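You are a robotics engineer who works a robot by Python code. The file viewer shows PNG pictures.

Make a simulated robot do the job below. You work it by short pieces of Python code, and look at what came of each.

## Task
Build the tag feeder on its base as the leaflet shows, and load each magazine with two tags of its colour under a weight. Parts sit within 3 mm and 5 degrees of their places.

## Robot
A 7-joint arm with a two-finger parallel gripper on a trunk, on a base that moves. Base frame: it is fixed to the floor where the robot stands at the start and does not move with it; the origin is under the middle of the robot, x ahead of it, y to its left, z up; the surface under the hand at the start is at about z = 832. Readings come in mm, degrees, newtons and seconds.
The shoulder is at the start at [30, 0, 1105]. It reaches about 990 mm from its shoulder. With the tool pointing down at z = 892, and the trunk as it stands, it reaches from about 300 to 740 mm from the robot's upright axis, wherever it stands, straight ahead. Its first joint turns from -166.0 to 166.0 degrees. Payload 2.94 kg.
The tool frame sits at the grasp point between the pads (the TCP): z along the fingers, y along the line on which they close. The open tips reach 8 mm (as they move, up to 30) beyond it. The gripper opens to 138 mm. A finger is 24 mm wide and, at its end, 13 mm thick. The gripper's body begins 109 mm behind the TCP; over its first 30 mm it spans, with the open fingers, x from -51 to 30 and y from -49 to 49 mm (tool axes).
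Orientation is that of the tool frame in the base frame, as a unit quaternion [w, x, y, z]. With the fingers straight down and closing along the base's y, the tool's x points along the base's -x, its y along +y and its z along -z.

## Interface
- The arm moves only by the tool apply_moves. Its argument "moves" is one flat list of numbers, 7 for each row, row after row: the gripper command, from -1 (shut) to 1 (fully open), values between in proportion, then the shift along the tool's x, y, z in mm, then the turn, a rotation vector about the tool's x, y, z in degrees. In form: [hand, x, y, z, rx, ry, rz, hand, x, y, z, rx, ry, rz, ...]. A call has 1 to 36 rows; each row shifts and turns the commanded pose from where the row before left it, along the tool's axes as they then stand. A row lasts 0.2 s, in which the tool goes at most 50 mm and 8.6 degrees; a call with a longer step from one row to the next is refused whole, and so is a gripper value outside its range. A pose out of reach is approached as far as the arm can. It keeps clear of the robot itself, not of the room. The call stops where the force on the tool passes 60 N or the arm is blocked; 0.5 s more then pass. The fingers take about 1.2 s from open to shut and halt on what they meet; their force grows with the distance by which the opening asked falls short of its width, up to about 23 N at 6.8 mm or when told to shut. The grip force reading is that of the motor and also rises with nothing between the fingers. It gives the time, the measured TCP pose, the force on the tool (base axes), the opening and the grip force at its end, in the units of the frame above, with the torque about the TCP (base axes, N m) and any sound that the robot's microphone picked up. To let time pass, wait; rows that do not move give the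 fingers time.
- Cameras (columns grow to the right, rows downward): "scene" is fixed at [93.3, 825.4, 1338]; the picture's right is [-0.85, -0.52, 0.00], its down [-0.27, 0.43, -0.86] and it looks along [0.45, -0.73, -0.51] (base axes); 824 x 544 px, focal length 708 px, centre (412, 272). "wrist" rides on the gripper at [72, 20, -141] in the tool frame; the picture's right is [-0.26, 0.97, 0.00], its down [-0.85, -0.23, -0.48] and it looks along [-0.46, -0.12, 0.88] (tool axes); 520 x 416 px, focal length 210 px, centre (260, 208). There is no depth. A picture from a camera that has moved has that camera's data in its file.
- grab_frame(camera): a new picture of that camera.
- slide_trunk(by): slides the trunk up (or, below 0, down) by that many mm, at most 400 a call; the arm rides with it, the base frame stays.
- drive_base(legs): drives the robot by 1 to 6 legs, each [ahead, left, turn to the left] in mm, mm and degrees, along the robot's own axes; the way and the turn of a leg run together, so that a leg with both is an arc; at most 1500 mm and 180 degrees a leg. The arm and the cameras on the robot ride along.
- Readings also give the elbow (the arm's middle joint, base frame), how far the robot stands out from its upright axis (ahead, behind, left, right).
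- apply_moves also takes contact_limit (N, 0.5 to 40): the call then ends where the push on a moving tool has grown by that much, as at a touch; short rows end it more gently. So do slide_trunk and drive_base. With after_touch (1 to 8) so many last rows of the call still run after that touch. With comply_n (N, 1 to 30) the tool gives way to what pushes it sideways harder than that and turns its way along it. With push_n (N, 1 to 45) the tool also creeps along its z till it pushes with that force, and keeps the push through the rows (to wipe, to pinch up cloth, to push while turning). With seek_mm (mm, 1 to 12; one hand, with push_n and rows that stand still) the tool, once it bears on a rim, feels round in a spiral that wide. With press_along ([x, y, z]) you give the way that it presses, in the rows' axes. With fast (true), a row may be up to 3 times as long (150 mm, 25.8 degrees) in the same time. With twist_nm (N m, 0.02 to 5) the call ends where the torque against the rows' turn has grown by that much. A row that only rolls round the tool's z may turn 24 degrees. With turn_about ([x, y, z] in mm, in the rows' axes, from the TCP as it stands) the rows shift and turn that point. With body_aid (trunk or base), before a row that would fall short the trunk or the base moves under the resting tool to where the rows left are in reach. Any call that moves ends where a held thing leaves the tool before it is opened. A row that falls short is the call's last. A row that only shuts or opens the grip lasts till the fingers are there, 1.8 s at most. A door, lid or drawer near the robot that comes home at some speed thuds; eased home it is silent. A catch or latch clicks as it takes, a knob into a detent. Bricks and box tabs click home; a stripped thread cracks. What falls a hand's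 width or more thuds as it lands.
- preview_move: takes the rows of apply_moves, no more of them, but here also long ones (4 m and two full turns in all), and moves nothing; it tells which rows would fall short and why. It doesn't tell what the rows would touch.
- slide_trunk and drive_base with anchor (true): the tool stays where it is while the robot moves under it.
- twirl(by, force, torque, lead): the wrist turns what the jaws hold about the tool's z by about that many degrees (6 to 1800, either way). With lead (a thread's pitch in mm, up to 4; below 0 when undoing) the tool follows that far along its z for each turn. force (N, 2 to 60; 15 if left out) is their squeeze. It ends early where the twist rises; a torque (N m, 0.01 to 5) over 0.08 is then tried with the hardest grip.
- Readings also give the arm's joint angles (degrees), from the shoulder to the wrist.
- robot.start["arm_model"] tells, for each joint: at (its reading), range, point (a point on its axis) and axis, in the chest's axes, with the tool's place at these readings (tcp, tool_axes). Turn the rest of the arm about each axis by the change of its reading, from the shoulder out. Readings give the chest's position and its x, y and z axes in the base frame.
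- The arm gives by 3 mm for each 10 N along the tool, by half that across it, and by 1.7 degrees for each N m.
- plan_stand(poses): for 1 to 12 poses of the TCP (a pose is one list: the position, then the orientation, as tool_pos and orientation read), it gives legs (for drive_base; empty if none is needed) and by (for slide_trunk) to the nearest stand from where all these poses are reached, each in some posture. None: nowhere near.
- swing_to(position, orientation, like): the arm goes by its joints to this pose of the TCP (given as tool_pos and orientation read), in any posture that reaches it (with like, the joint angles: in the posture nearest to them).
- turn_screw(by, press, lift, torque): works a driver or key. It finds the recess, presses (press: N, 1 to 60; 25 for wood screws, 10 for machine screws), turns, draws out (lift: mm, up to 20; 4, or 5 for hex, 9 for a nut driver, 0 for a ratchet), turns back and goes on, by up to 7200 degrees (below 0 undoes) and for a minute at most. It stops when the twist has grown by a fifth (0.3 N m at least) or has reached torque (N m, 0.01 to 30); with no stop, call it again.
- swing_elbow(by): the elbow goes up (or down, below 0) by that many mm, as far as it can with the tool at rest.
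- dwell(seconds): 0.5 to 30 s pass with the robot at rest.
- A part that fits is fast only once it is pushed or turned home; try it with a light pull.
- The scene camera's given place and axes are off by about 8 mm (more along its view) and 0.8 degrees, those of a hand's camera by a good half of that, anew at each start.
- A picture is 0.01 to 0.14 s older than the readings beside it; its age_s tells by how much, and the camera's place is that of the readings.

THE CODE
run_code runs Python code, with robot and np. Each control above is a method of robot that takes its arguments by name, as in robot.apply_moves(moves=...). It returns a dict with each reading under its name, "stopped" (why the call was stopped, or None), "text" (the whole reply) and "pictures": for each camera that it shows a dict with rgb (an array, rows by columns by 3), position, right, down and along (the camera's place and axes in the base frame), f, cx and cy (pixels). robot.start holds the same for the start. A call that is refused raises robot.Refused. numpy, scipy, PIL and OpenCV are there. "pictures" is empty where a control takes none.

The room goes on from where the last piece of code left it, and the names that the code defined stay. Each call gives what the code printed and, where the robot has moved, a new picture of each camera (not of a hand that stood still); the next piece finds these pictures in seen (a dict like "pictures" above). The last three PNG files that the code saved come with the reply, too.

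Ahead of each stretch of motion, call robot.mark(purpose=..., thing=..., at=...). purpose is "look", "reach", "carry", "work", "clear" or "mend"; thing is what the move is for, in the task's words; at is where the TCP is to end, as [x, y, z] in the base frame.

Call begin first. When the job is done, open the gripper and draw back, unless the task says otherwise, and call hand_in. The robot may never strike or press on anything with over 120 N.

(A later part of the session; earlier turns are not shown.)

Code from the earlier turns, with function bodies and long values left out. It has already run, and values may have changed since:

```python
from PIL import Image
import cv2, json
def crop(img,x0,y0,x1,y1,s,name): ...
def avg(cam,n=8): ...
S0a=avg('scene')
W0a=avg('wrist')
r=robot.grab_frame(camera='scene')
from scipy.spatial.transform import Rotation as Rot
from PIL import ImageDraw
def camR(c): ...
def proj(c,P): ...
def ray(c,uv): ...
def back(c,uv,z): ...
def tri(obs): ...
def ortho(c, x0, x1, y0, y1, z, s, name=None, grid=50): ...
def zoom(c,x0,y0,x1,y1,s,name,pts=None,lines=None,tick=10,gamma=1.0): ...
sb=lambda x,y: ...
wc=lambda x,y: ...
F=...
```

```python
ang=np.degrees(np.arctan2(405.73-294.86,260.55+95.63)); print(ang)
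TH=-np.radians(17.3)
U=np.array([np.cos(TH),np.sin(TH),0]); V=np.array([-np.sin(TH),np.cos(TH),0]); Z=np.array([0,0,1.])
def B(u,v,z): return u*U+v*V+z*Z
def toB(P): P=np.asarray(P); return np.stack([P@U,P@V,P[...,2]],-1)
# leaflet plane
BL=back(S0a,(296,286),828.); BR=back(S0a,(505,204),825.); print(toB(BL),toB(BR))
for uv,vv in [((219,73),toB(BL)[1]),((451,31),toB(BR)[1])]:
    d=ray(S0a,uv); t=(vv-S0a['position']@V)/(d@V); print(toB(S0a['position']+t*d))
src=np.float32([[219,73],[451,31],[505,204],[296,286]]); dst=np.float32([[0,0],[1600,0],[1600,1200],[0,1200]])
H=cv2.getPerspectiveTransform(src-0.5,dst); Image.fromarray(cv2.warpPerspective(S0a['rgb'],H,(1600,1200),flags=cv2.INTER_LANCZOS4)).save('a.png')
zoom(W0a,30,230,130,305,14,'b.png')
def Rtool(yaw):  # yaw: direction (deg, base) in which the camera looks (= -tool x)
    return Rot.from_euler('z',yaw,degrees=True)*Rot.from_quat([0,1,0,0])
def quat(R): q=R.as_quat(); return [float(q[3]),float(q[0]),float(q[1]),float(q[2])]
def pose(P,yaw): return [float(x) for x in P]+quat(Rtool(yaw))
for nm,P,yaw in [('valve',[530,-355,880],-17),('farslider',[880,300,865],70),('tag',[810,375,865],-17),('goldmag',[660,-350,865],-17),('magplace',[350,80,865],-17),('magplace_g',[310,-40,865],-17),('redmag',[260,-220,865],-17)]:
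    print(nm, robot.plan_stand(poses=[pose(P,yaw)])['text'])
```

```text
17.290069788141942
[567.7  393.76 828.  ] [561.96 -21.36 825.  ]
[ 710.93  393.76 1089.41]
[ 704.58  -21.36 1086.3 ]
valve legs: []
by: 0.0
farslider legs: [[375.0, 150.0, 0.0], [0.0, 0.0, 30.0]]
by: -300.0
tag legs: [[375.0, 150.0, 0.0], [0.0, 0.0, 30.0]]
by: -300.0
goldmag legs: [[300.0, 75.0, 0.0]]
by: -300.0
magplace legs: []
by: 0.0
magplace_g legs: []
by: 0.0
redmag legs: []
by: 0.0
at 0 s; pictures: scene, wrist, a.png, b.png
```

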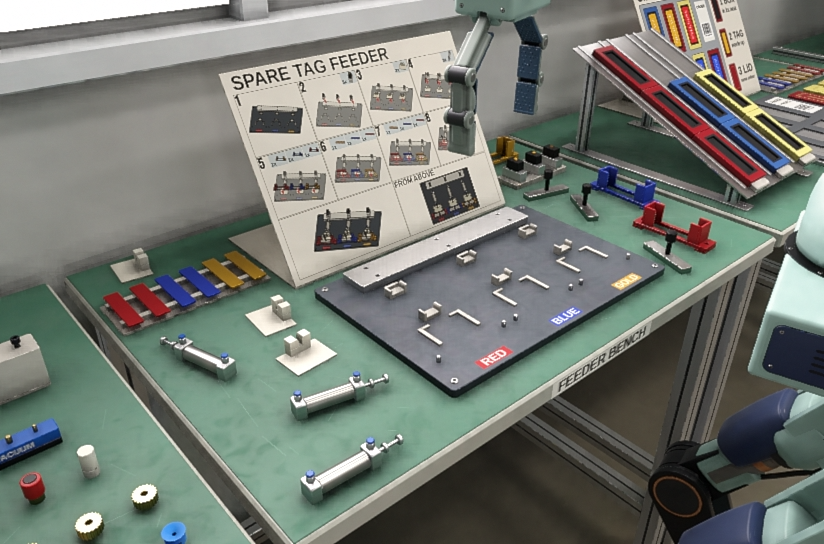

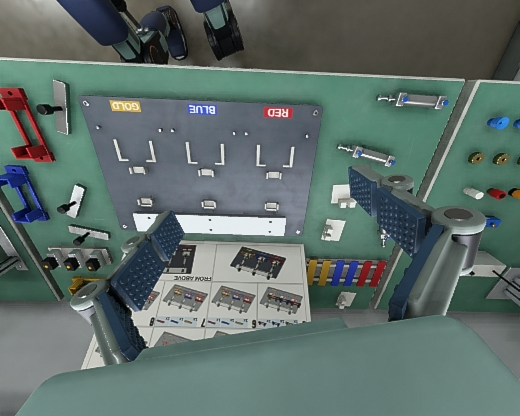

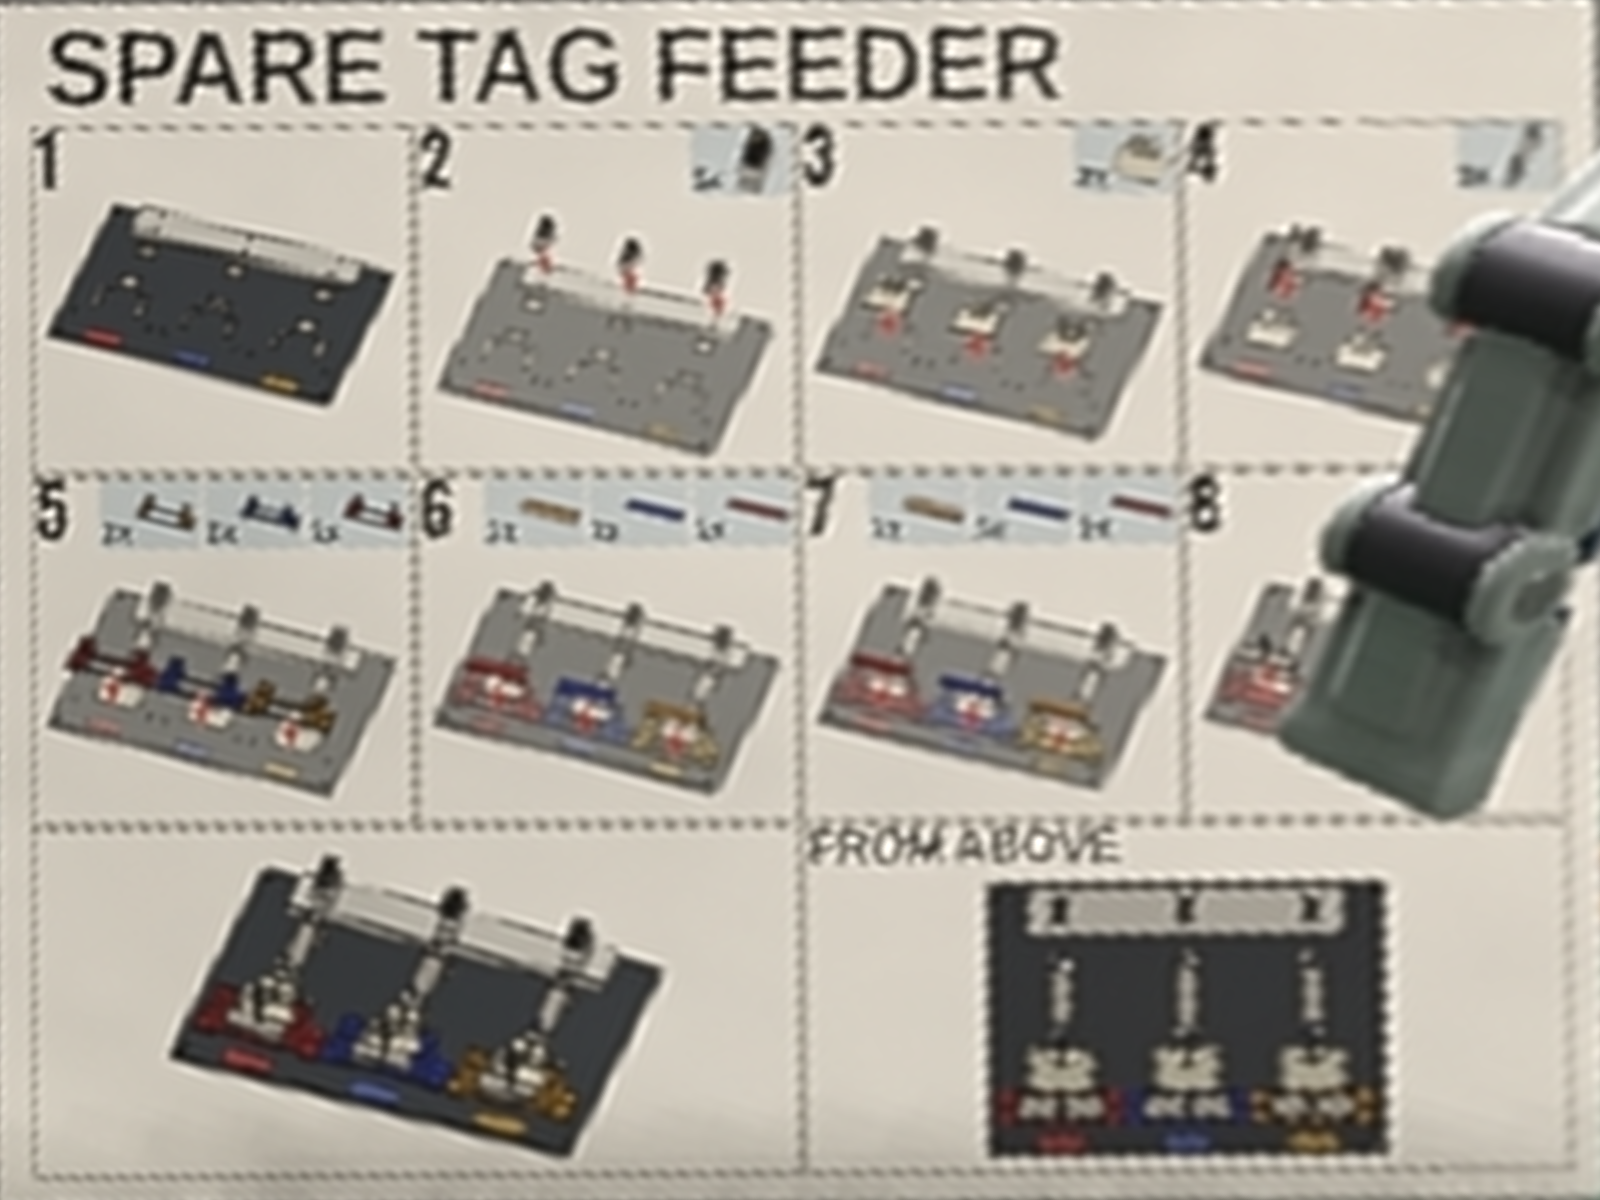

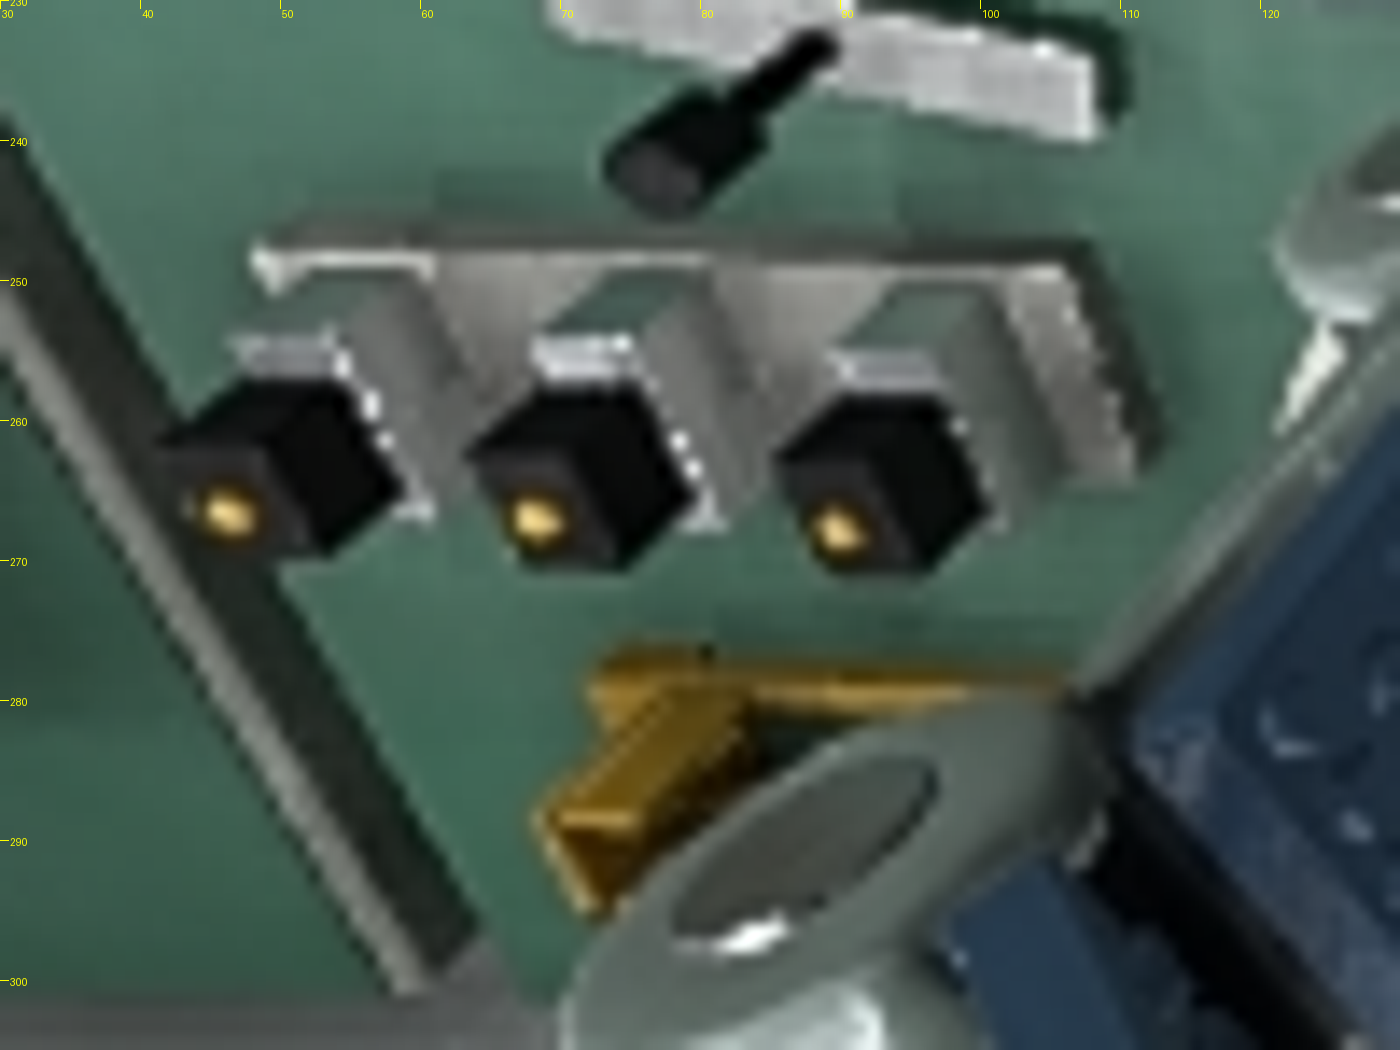

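```python
LAST=dict(robot.start); VIEWS=[]; GW=[138.0]
def Rof(r):
    q=r['orientation']; return Rot.from_quat([q[1],q[2],q[3],q[0]])
YAW=[0.0]
def state(r=None):
    r=r or LAST; R=Rof(r); m=R.as_matrix()
    yaw=np.degrees(np.arctan2(-m[1,0],-m[0,0])); yaw=yaw+360*np.round((YAW[0]-yaw)/360)
    e=(Rtool(yaw).inv()*R).as_rotvec(degrees=True)
    return np.array([*r['tool_pos'],yaw+0.0,e[0],e[1],GW[0]])
def Rs(s): return Rtool(s[3])*Rot.from_rotvec([s[4],s[5],0],degrees=True)
BY=np.degrees(TH)
def W(u,v,z,yaw=0,w=None,rx=0,ry=0):   # bench coordinates, yaw relative to the bench
    return np.array([*B(u,v,z),yaw+BY,rx,ry,GW[0] if w is None else w],float)
def path(wps,blend=30,vmax=44,wmax=8,acc=16,vend=None,s0=None):
    P=[state() if s0 is None else s0]+[np.array(w,float) for w in wps]
    pts=[P[0]]
    def L(a,b): d=b-a; return max(np.linalg.norm(d[:3]),np.linalg.norm(d[3:6])*vmax/wmax,1e-6)
    bl=blend if np.iterable(blend) else [blend]*len(P)
    for i in range(1,len(P)-1):
        a,b,c=P[i-1],P[i],P[i+1]; r=bl[i-1]
        fa=min(r/max(np.linalg.norm((b-a)[:3]),1e-6),0.5); fc=min(r/max(np.linalg.norm((c-b)[:3]),1e-6),0.5)
        p0=b+(a-b)*fa; p2=b+(c-b)*fc
        for t in np.linspace(0,1,21): pts.append((1-t)**2*p0+2*t*(1-t)*b+t*t*p2)
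    pts.append(P[-1]); pts=np.array(pts)
    s=np.r_[0,np.cumsum([L(pts[i],pts[i+1]) for i in range(len(pts)-1)])]; T=s[-1]
    n=1
    while True:
        k=np.arange(n); v=np.minimum(vmax,np.minimum(acc*(k+0.7),acc*0.7*(n-k-0.4)))
        if v.sum()>=T: break
        n+=1
    sv=np.r_[0,np.cumsum(v)]*T/v.sum()
    return np.array([[np.interp(x,s,pts[:,j]) for j in range(7)] for x in sv])
def rows(S):
    out=[]
    for a,b in zip(S[:-1],S[1:]):
        Ra,Rb=Rs(a),Rs(b)
        out.append([float(np.clip(b[6]/69-1,-1,1)),*Ra.inv().apply(b[:3]-a[:3]),*(Ra.inv()*Rb).as_rotvec(degrees=True)])
    return np.array(out)
def note(r,show=True):
    global LAST
    LAST=r; s=state(); YAW[0]=s[3]
    if show:
        f=toB(np.array(r['ft_force']))
        print('t=%.1f'%r['time_s'],'uvz',toB(s[:3]),'yaw %.2f'%(s[3]-BY),'tilt',s[4:6],'w',r['width'],'gf',r['grip_force'],'F',f,'T',toB(np.array(r['torque'])),'J',np.round(r['joint angles']),'stop:',r['stopped'])
        extra=[k for k in r if k not in robot.start and k!='pictures']
        for k in extra: print('   ',k,r[k])
    return r
def run(R_,**kw):
    R_=np.array(R_,float); r=None
    for i in range(0,len(R_),36):
        ch=R_[i:i+36]; r=robot.apply_moves(moves=[float(x) for x in ch.ravel()],**kw); GW[0]=(ch[-1,0]+1)*69; note(r)
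        if r['stopped']: print(r['text']); break
    return r
def go(wps,blend=30,vmax=44,acc=16,check=True,**kw):
    S=path(wps,blend,vmax,acc=acc); R_=rows(S)
    YAW[0]=S[-1][3] if abs(S[-1][3]-S[0][3])<170 else YAW[0]
    if check and len(R_)<=36:
        t=robot.preview_move(moves=[float(x) for x in R_.ravel()])['text']
        if check=='show' or 'short' in t and 'no row' not in t.lower(): print('PREVIEW:',t)
    YAW[0]=S[-1][3]
    return run(R_,**kw)
def snap(tag,n=6):
    c=avg('wrist',n); c['tp']=np.array(LAST['tool_pos']); c['R']=Rof(LAST); c['w']=LAST['width']; c['tag']=tag; VIEWS.append(c); return c
W0a['tp']=np.array(robot.start['tool_pos']); W0a['R']=Rof(robot.start); W0a['w']=137.9; W0a['tag']='start'; VIEWS.append(W0a)
S=path([W(460,120,985,0,80)]); R_=rows(S); print(R_)
print(robot.preview_move(moves=[float(x) for x in R_.ravel()]))
```

```text
[[  0.96  -3.42  -8.47   4.67   0.     0.     0.73]
 [  0.88  -8.58 -20.47  11.35   0.     0.     1.78]
 [  0.74 -14.63 -32.08  18.02   0.     0.     2.83]
 [  0.6  -16.49 -31.89  18.36   0.     0.     2.89]
 [  0.46 -18.08 -31.02  18.36   0.     0.     2.89]
 [  0.33 -17.98 -27.56  16.82   0.     0.     2.65]
 [  0.24 -13.89 -19.28  12.15   0.     0.     1.91]
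 [  0.18  -8.94 -11.57   7.48   0.     0.     1.18]
 [  0.16  -3.44  -4.27   2.8    0.     0.     0.44]]
{'stopped': None, 'text': 'every row is in reach', 'every row is in reach': '', 'pictures': {}}
at 0 s; pictures: scene, wrist
```

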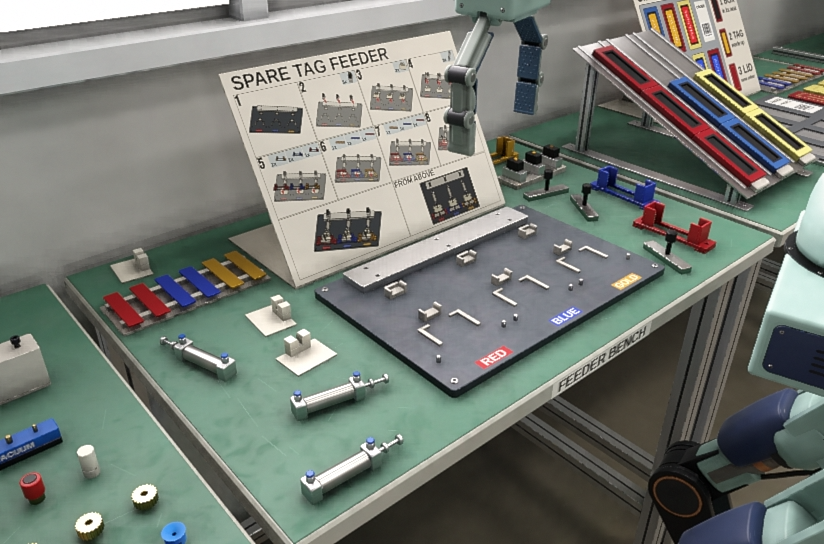

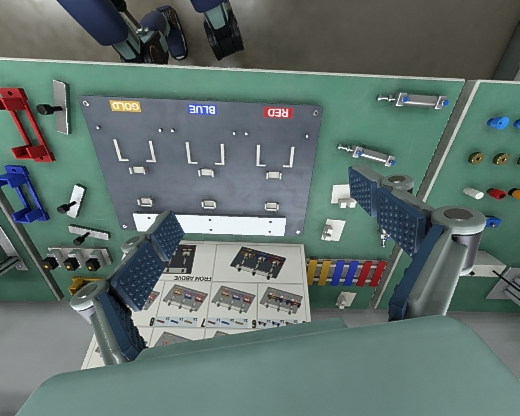

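```python
def go(wps,blend=30,vmax=44,acc=16,check=True,**kw):
    S=path(wps,blend,vmax,acc=acc); R_=rows(S)
    if check:
        t=robot.preview_move(moves=[float(x) for x in R_[:36].ravel()])['text']
        if 'every row is in reach' not in t:
            print('PREVIEW:',t)
            if check!='force': raise RuntimeError('not in reach')
    YAW[0]=S[-1][3]
    return run(R_,**kw)
s6=lambda x,y:(480+x/6,120+y/6); w14=lambda x,y:(30+x/14,230+y/14)
for a,b in [(s6(213,235),w14(840,530)),(s6(323,194),w14(540,520)),(s6(430,157),w14(230,515))]:
    P,e=tri([(S0a,a),(W0a,b)]); print(toB(P),e)
robot.mark(purpose='reach',thing='valve',at=[float(x) for x in B(590,-70,890)])
go([W(465,130,985,0,90)])
c=snap('mid1')
zoom(c,0,0,520,416,3,'a.png',tick=20)
S1=avg('scene',4); zoom(S1,380,20,540,230,6,'b.png')
```

```text
[ 621.35 -105.98  866.93] [array([-1.49, -0.48]), array([-0.8 , -0.92])]
[ 621.5  -156.23  866.76] [array([-1.44, -0.31]), array([-0.9 , -0.81])]
[ 626.79 -213.98  862.57] [array([-1.48, -0.15]), array([-1.09, -0.74])]
t=2.6 uvz [464.1  129.78 985.7 ] yaw 0.05 tilt [0.15 0.21] w 89.8 gf 0.2 F [ 1.56 -0.98  0.2 ] T [-0.02 -0.01 -0.02] J [-15.  20. -20. 107.   8.  55.   9.] stop: None
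    joints allow a turn about the tool's z of [210.0, -240.0]
at 3 s; pictures: scene, wrist, a.png, b.png
```

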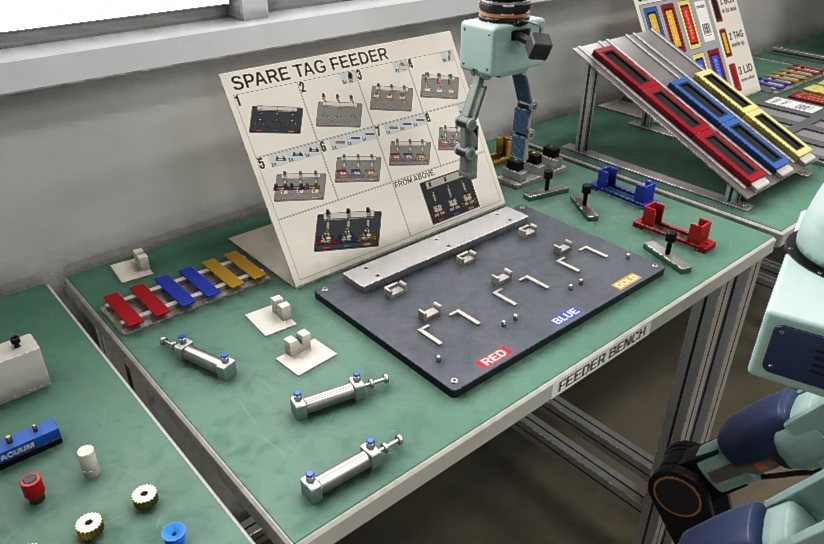

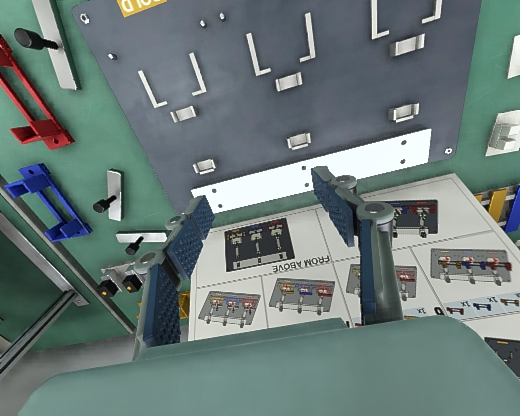

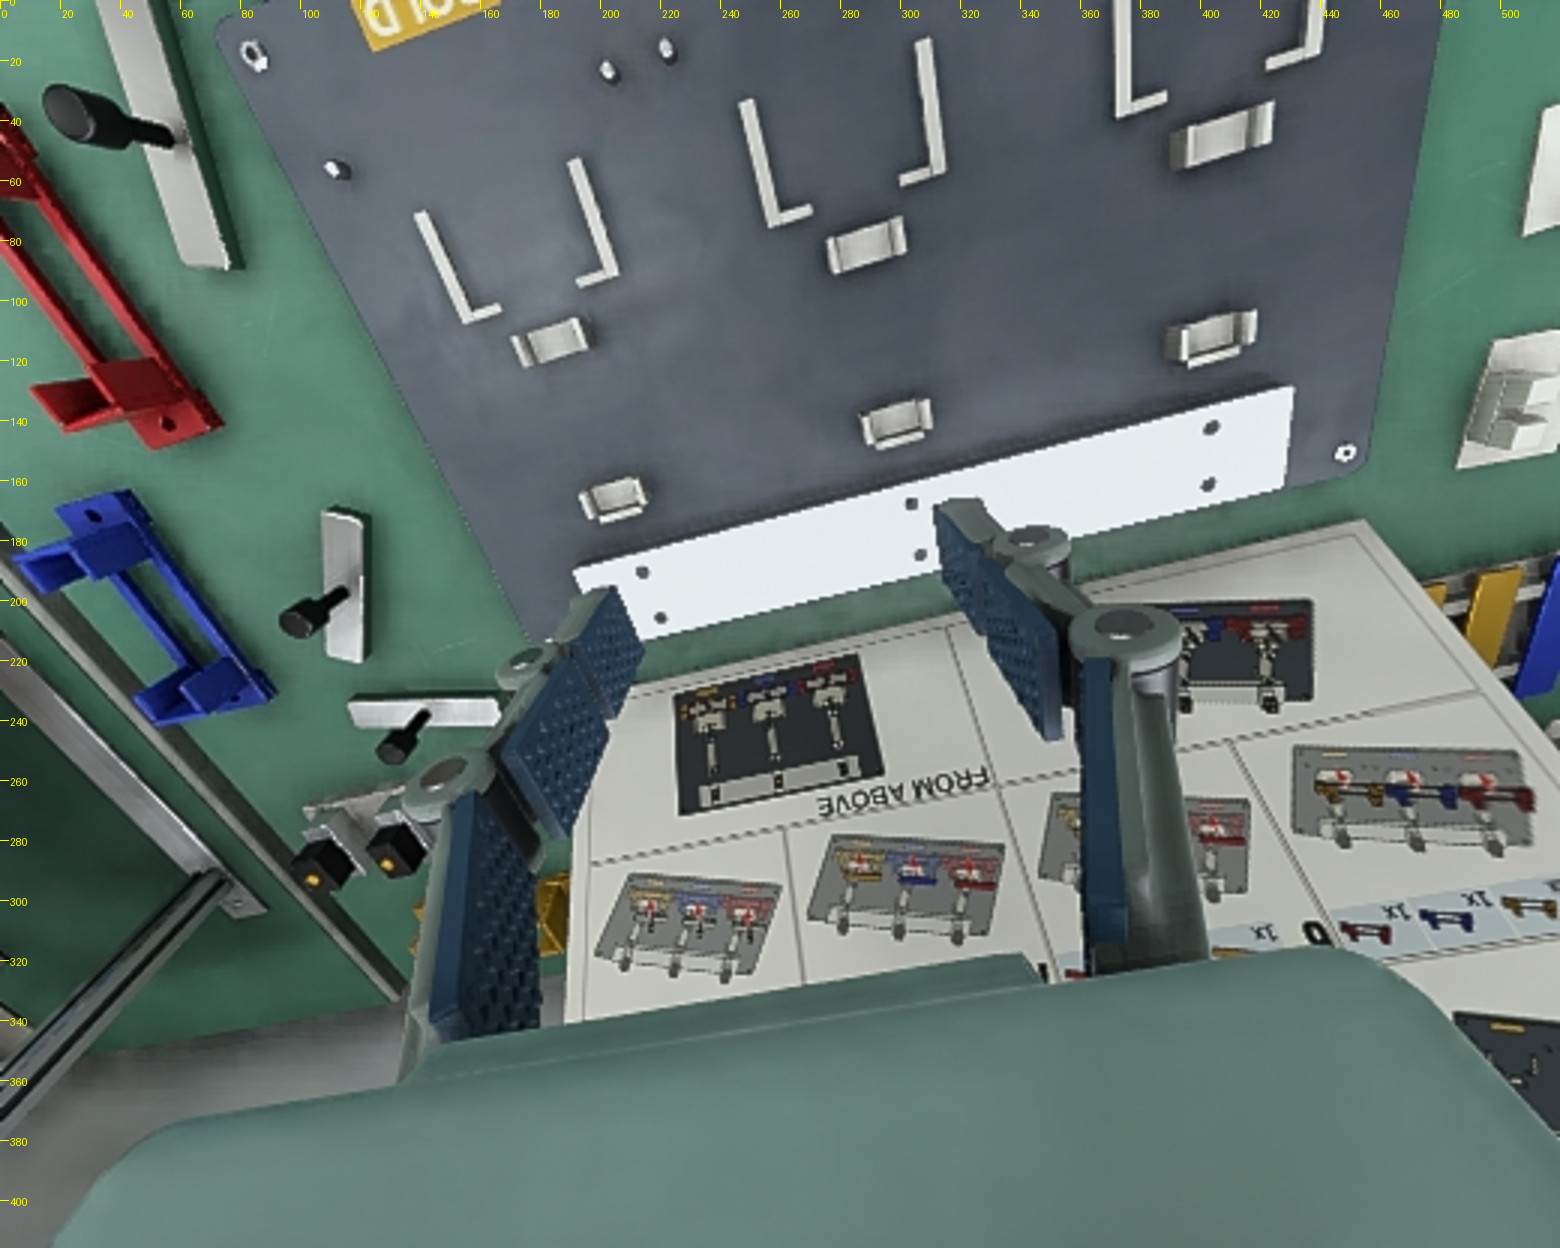

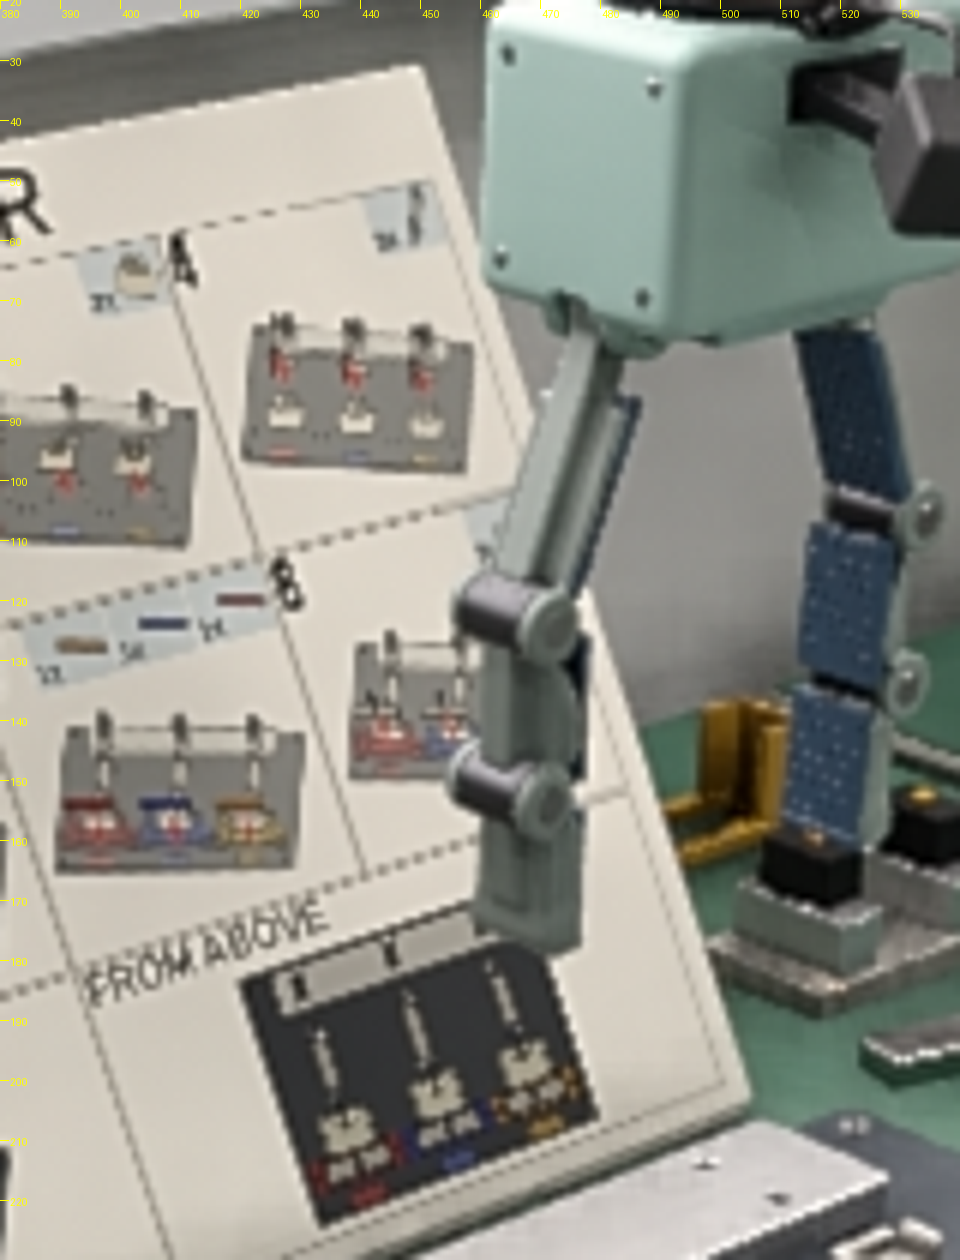

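```python
def planeview(c,O,ex,ey,w,h,s,name=None):
    a=(np.arange(int(w*s))+.5)/s; b=(np.arange(int(h*s))+.5)/s
    A,B_=np.meshgrid(a,b); P=O+A[...,None]*ex+B_[...,None]*ey
    uv=proj(c,P).astype(np.float32)-0.5
    im=cv2.remap(c['rgb'],uv[...,0],uv[...,1],cv2.INTER_LANCZOS4)
    if name: Image.fromarray(im).save(name)
    return im
top=B(708,394,1088); bot=B(565,394,826); ey=(bot-top)/np.linalg.norm(bot-top)
planeview(c,top+ey*110-V*200,-V,ey,220,190,7,'a.png')
planeview(c,top+ey*110,-V,ey,220,190,7,'b.png')
print(c['position'],c['right'],c['down'],c['along'])
for v_ in VIEWS:
    print(v_['R'].inv().apply(v_['position']-v_['tp']), v_['R'].inv().apply(camR(v_)))
```

```text
[ 419.8   25.1 1127.5] [ 0.54  0.84 -0.  ] [ 0.74 -0.47  0.47] [ 0.4  -0.25 -0.88]
[  73.    19.5 -142.1] [[-0.26  0.97  0.  ]
 [-0.85 -0.23 -0.48]
 [-0.46 -0.12  0.88]]
[  71.26   18.72 -141.59] [[-0.26  0.97 -0.  ]
 [-0.85 -0.23 -0.48]
 [-0.46 -0.12  0.88]]
at 3 s; pictures: a.png, b.png
```

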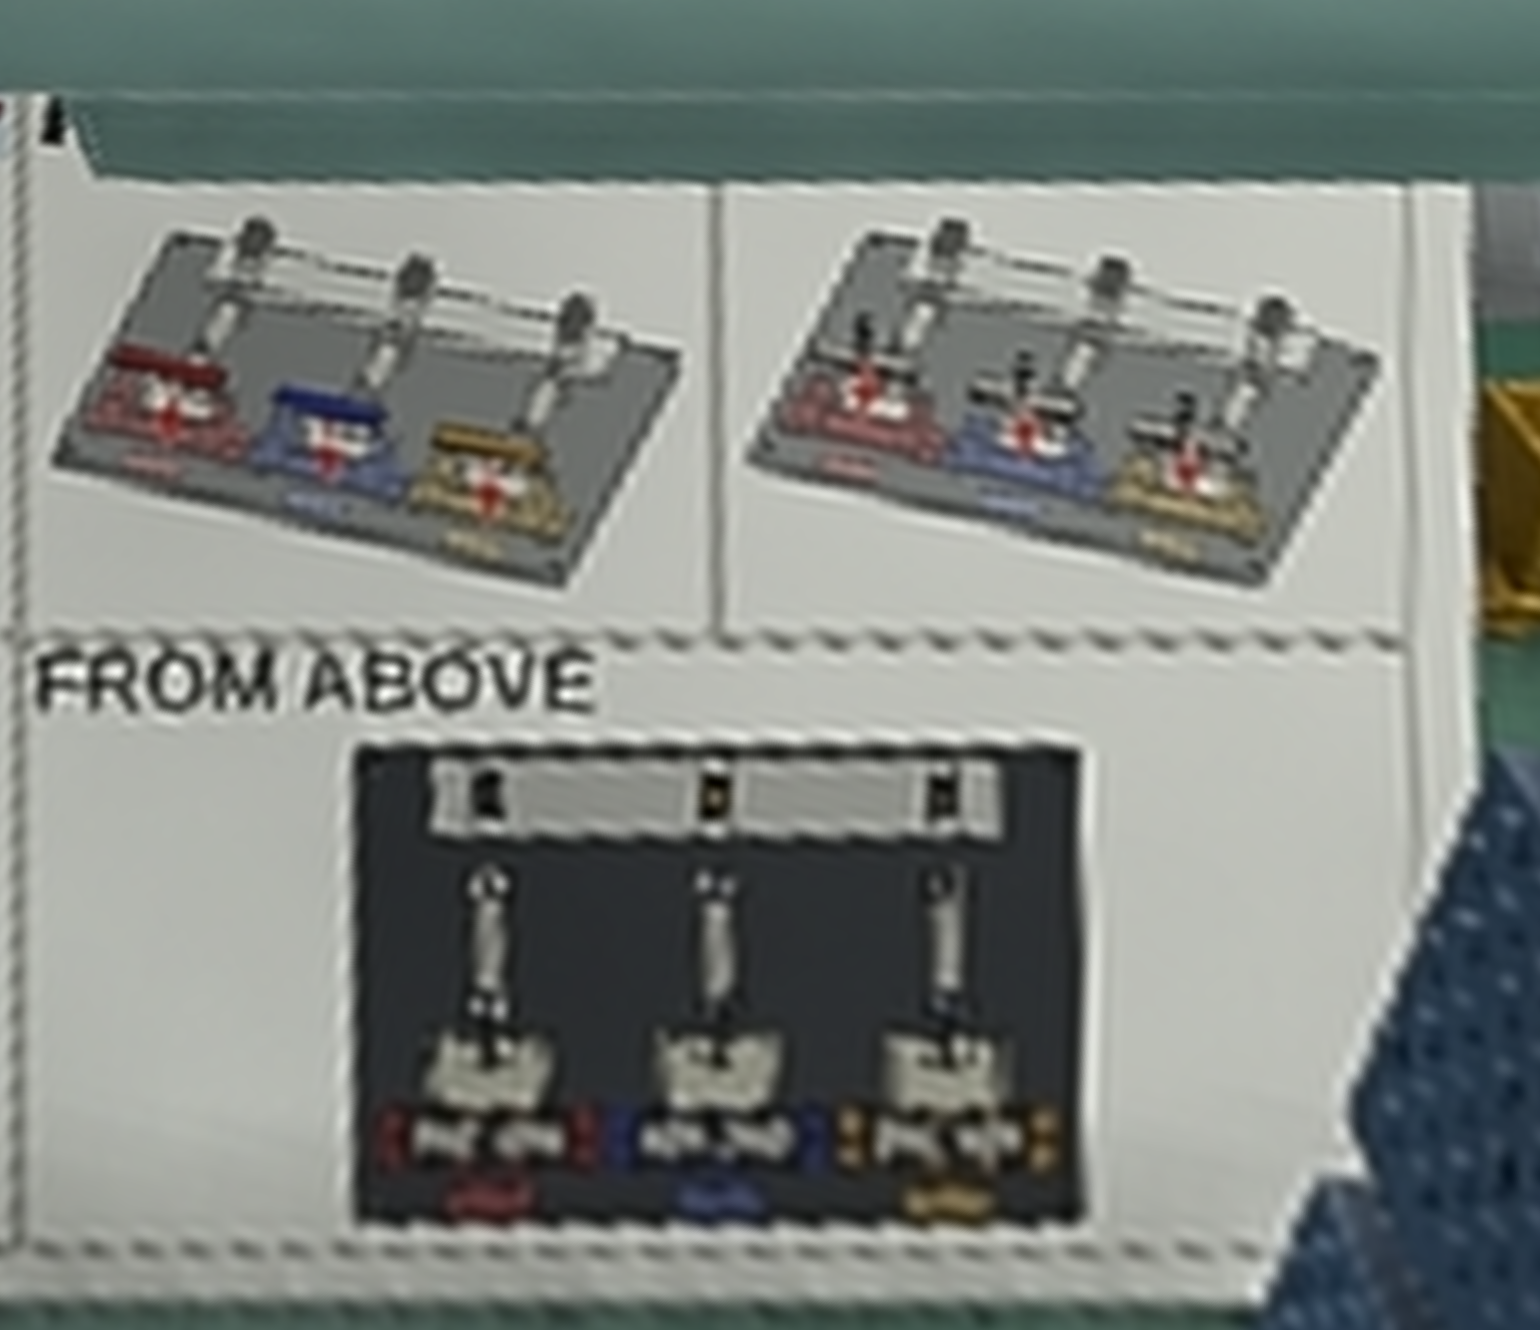

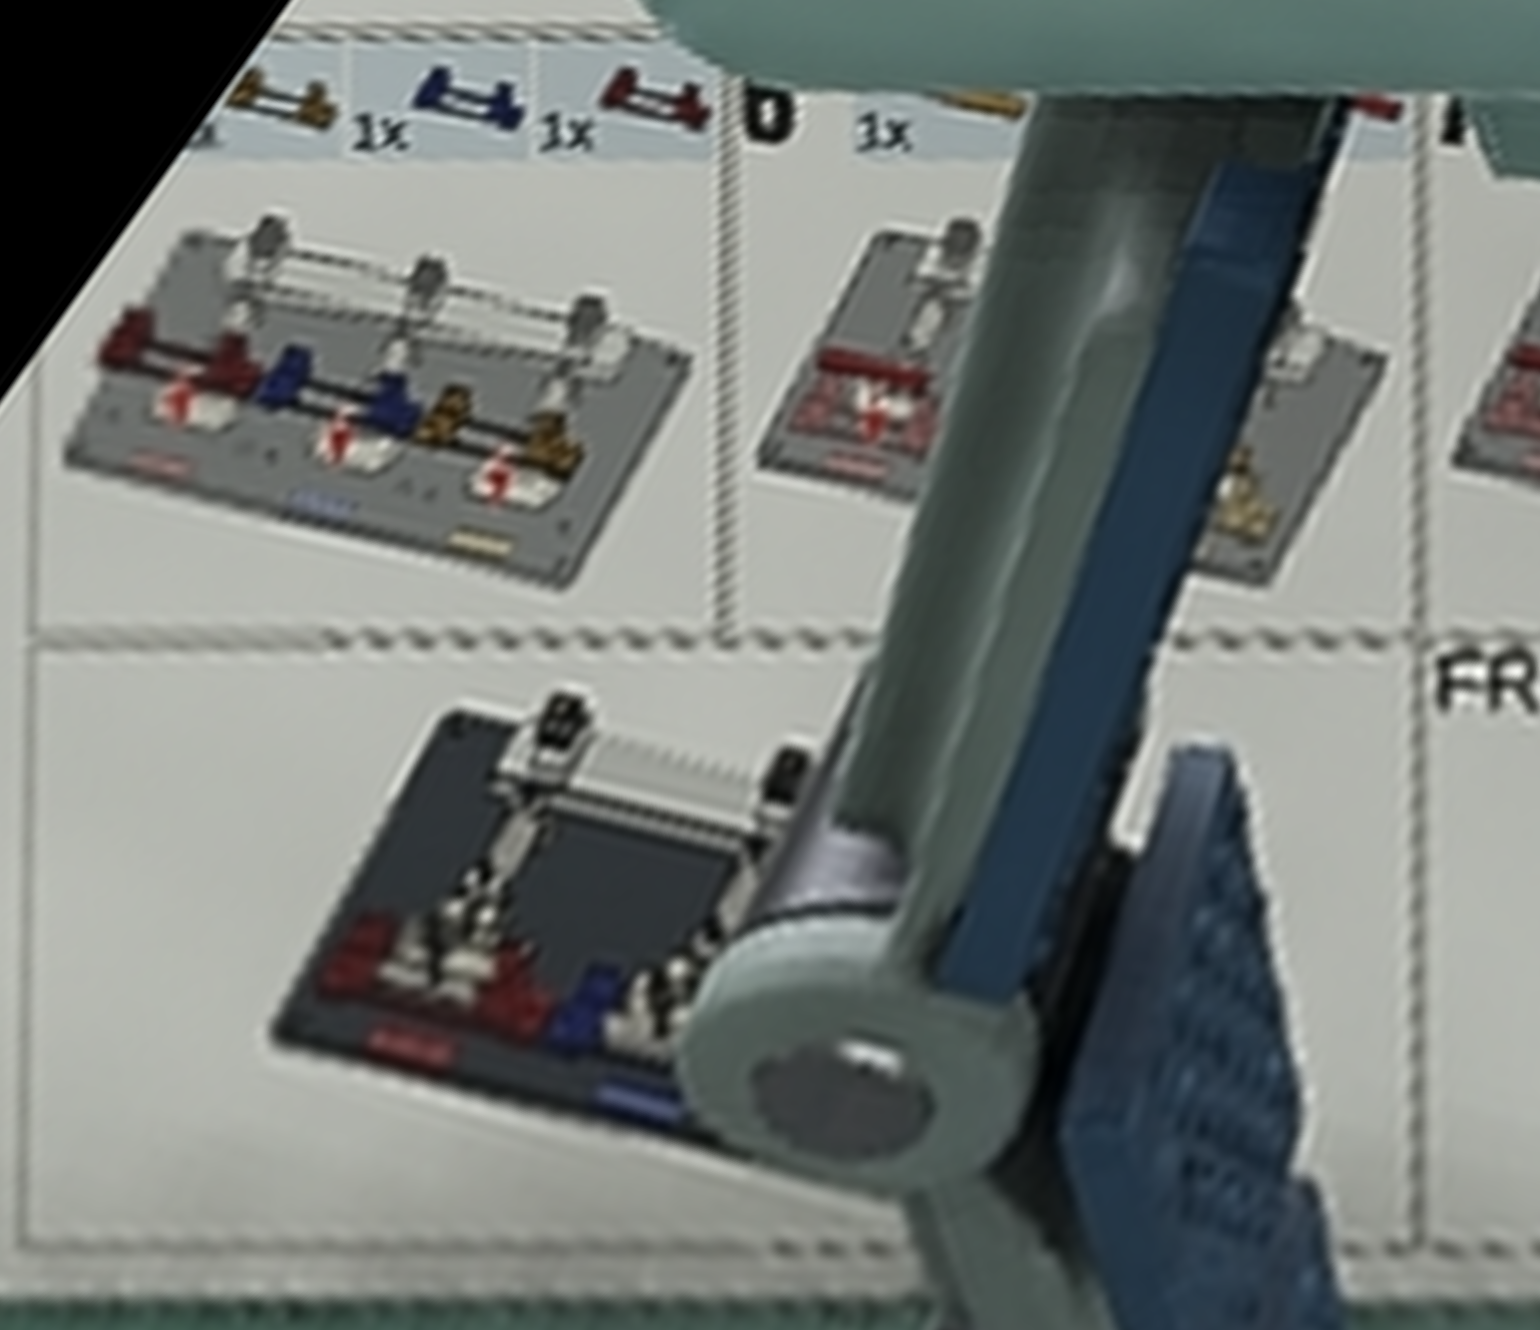

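```python
print(LAST['text'])
np.set_printoptions(precision=4)
print(camR(VIEWS[0]), VIEWS[0]['position'])
print(camR(c), c['position'])
RC0=camR(VIEWS[0])@Rtool(0).as_matrix()   # camera axes in tool frame if start is exactly straight down
Rt=Rot.from_matrix(camR(c).T@RC0)
print('tool from cam vs commanded',(Rtool(BY).inv()*Rt).as_rotvec(degrees=True))
print('reading vs commanded',(Rtool(BY).inv()*Rof(LAST)).as_rotvec(degrees=True))
print(toB(c['position']-Rt.apply([72,20,-141])), toB(VIEWS[0]['position']-Rtool(0).apply([72,20,-141])),toB(np.array(robot.start['tool_pos'])))
print(LAST['pictures']['wrist']['position'],LAST['pictures']['wrist']['right'])
np.set_printoptions(precision=2)
```

```text
time_s: 2.6
tool_pos: [481.7, -14.1, 985.7]
orientation: [-0.002, 0.15, 0.989, -0.001]
ft_force: [1.2, -1.4, 0.2]
torque: [-0.02, 0.0, -0.02]
width: 89.8
grip_force: 0.2
joint angles: [-14.7, 19.9, -19.7, 106.8, 8.1, 54.8, 8.6]
elbow: [180.1, 30.2, 1431.9]
joints allow a turn about the tool's z of: [210.0, -240.0]
trunk travel left (down, up): [-325.0, 129.0]
robot x, y, heading: [-2.3, 4.1, -0.1]
stands out: [536.0, 283.0, 283.0, 283.0]
chest position: [0.3, 1.5, 1104.0]
chest axes: [[1.0, 0.0, 0.0], [0.0, 1.0, 0.0], [0.0, 0.0, 1.0]]
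[[ 0.2614  0.9652 -0.0002]
 [ 0.8491 -0.2299  0.4756]
 [ 0.459  -0.1244 -0.8797]] [ 321.3  196.8 1237.1]
[[ 0.5357  0.8444 -0.0013]
 [ 0.7438 -0.4712  0.4741]
 [ 0.3997 -0.2549 -0.8805]] [ 419.8   25.1 1127.5]
tool from cam vs commanded [ 0.0371  0.1105 -0.0609]
reading vs commanded [ 0.1477  0.2093 -0.0515]
[465.0937 128.7876 986.3743] [ 322.9315  285.7592 1096.1   ] [ 323.7376  286.534  1095.    ]
Traceback (most recent call last):
  File "code9", line 11, in <module>
    print(LAST['pictures']['wrist']['position'],LAST['pictures']['wrist']['right'])
          ~~~~~~~~~~~~~~~~^^^^^^^^^
KeyError: 'wrist'
at 3 s; pictures: none, as the robot has not moved
```

```python
VIEWS[1]['tag']='mid1'
def gray(c): 
    if 'g' not in c: c['g']=c['rgb'].astype(np.float32).mean(2)
    return c['g']
CAL={'w':np.zeros(6),'s':np.zeros(6)}
def cal(c,p=None,d=None):
    kind='s' if c['rgb'].shape[1]==824 else 'w'
    if p is None: p=CAL[kind]
    R0=camR(c); R1=Rot.from_rotvec(p[3:],degrees=True).as_matrix()@R0
    pos=c['position']+R0.T@p[:3]
    if d is None: d=c.get('d')
    if d is not None:
        R1=R1@Rot.from_rotvec(d[3:],degrees=True).as_matrix().T; pos=pos+d[:3]
    q=dict(c); q.update(position=pos,right=R1[0],down=R1[1],along=R1[2]); return q
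def patch(c,P,r,s=4,col=False):
    a=(np.arange(int(2*r*s))+.5)/s-r; A,B_=np.meshgrid(a,a)
    Q=P-B_[...,None]*U-A[...,None]*V      # image up=+u, left=+v
    uv=proj(c,Q).astype(np.float32)-0.5
    return cv2.remap(c['rgb'] if col else c['rgb'].astype(np.float32).mean(2),uv[...,0],uv[...,1],cv2.INTER_CUBIC),a
def bview(c,u0,u1,v0,v1,z,s,name=None,grid=10,marks=None,gamma=1):
    c=cal(c); im=planeview(c,B(u1,v1,z),-V,-U,v1-v0,u1-u0,s)
    if gamma!=1: im=(255*(im/255.)**gamma).astype(np.uint8)
    I=Image.fromarray(im); d=ImageDraw.Draw(I,'RGBA')
    if grid:
        for x in np.arange(np.ceil(u0/grid)*grid,u1,grid):
            d.line([(0,(u1-x)*s),(I.width,(u1-x)*s)],fill=(255,255,0,45)); d.text((2,(u1-x)*s),str(int(x)),fill=(255,255,0))
        for y in np.arange(np.ceil(v0/grid)*grid,v1,grid):
            d.line([((v1-y)*s,0),((v1-y)*s,I.height)],fill=(255,255,0,45)); d.text(((v1-y)*s+1,2),str(int(y)),fill=(255,255,0))
    for L in marks or []:
        d.line([((v1-p[1])*s,(u1-p[0])*s) for p in L],fill=(255,0,255,220))
    if name: I.save(name)
    return I
bview(VIEWS[1],250,570,-30,400,834,3.6,'a.png',20)
bview(VIEWS[0],250,570,-30,400,834,3.6,'b.png',20)
bview(S0a,250,570,-30,400,834,3.6,'c.png',20)
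```

```text
at 3 s; pictures: a.png, b.png, c.png
```

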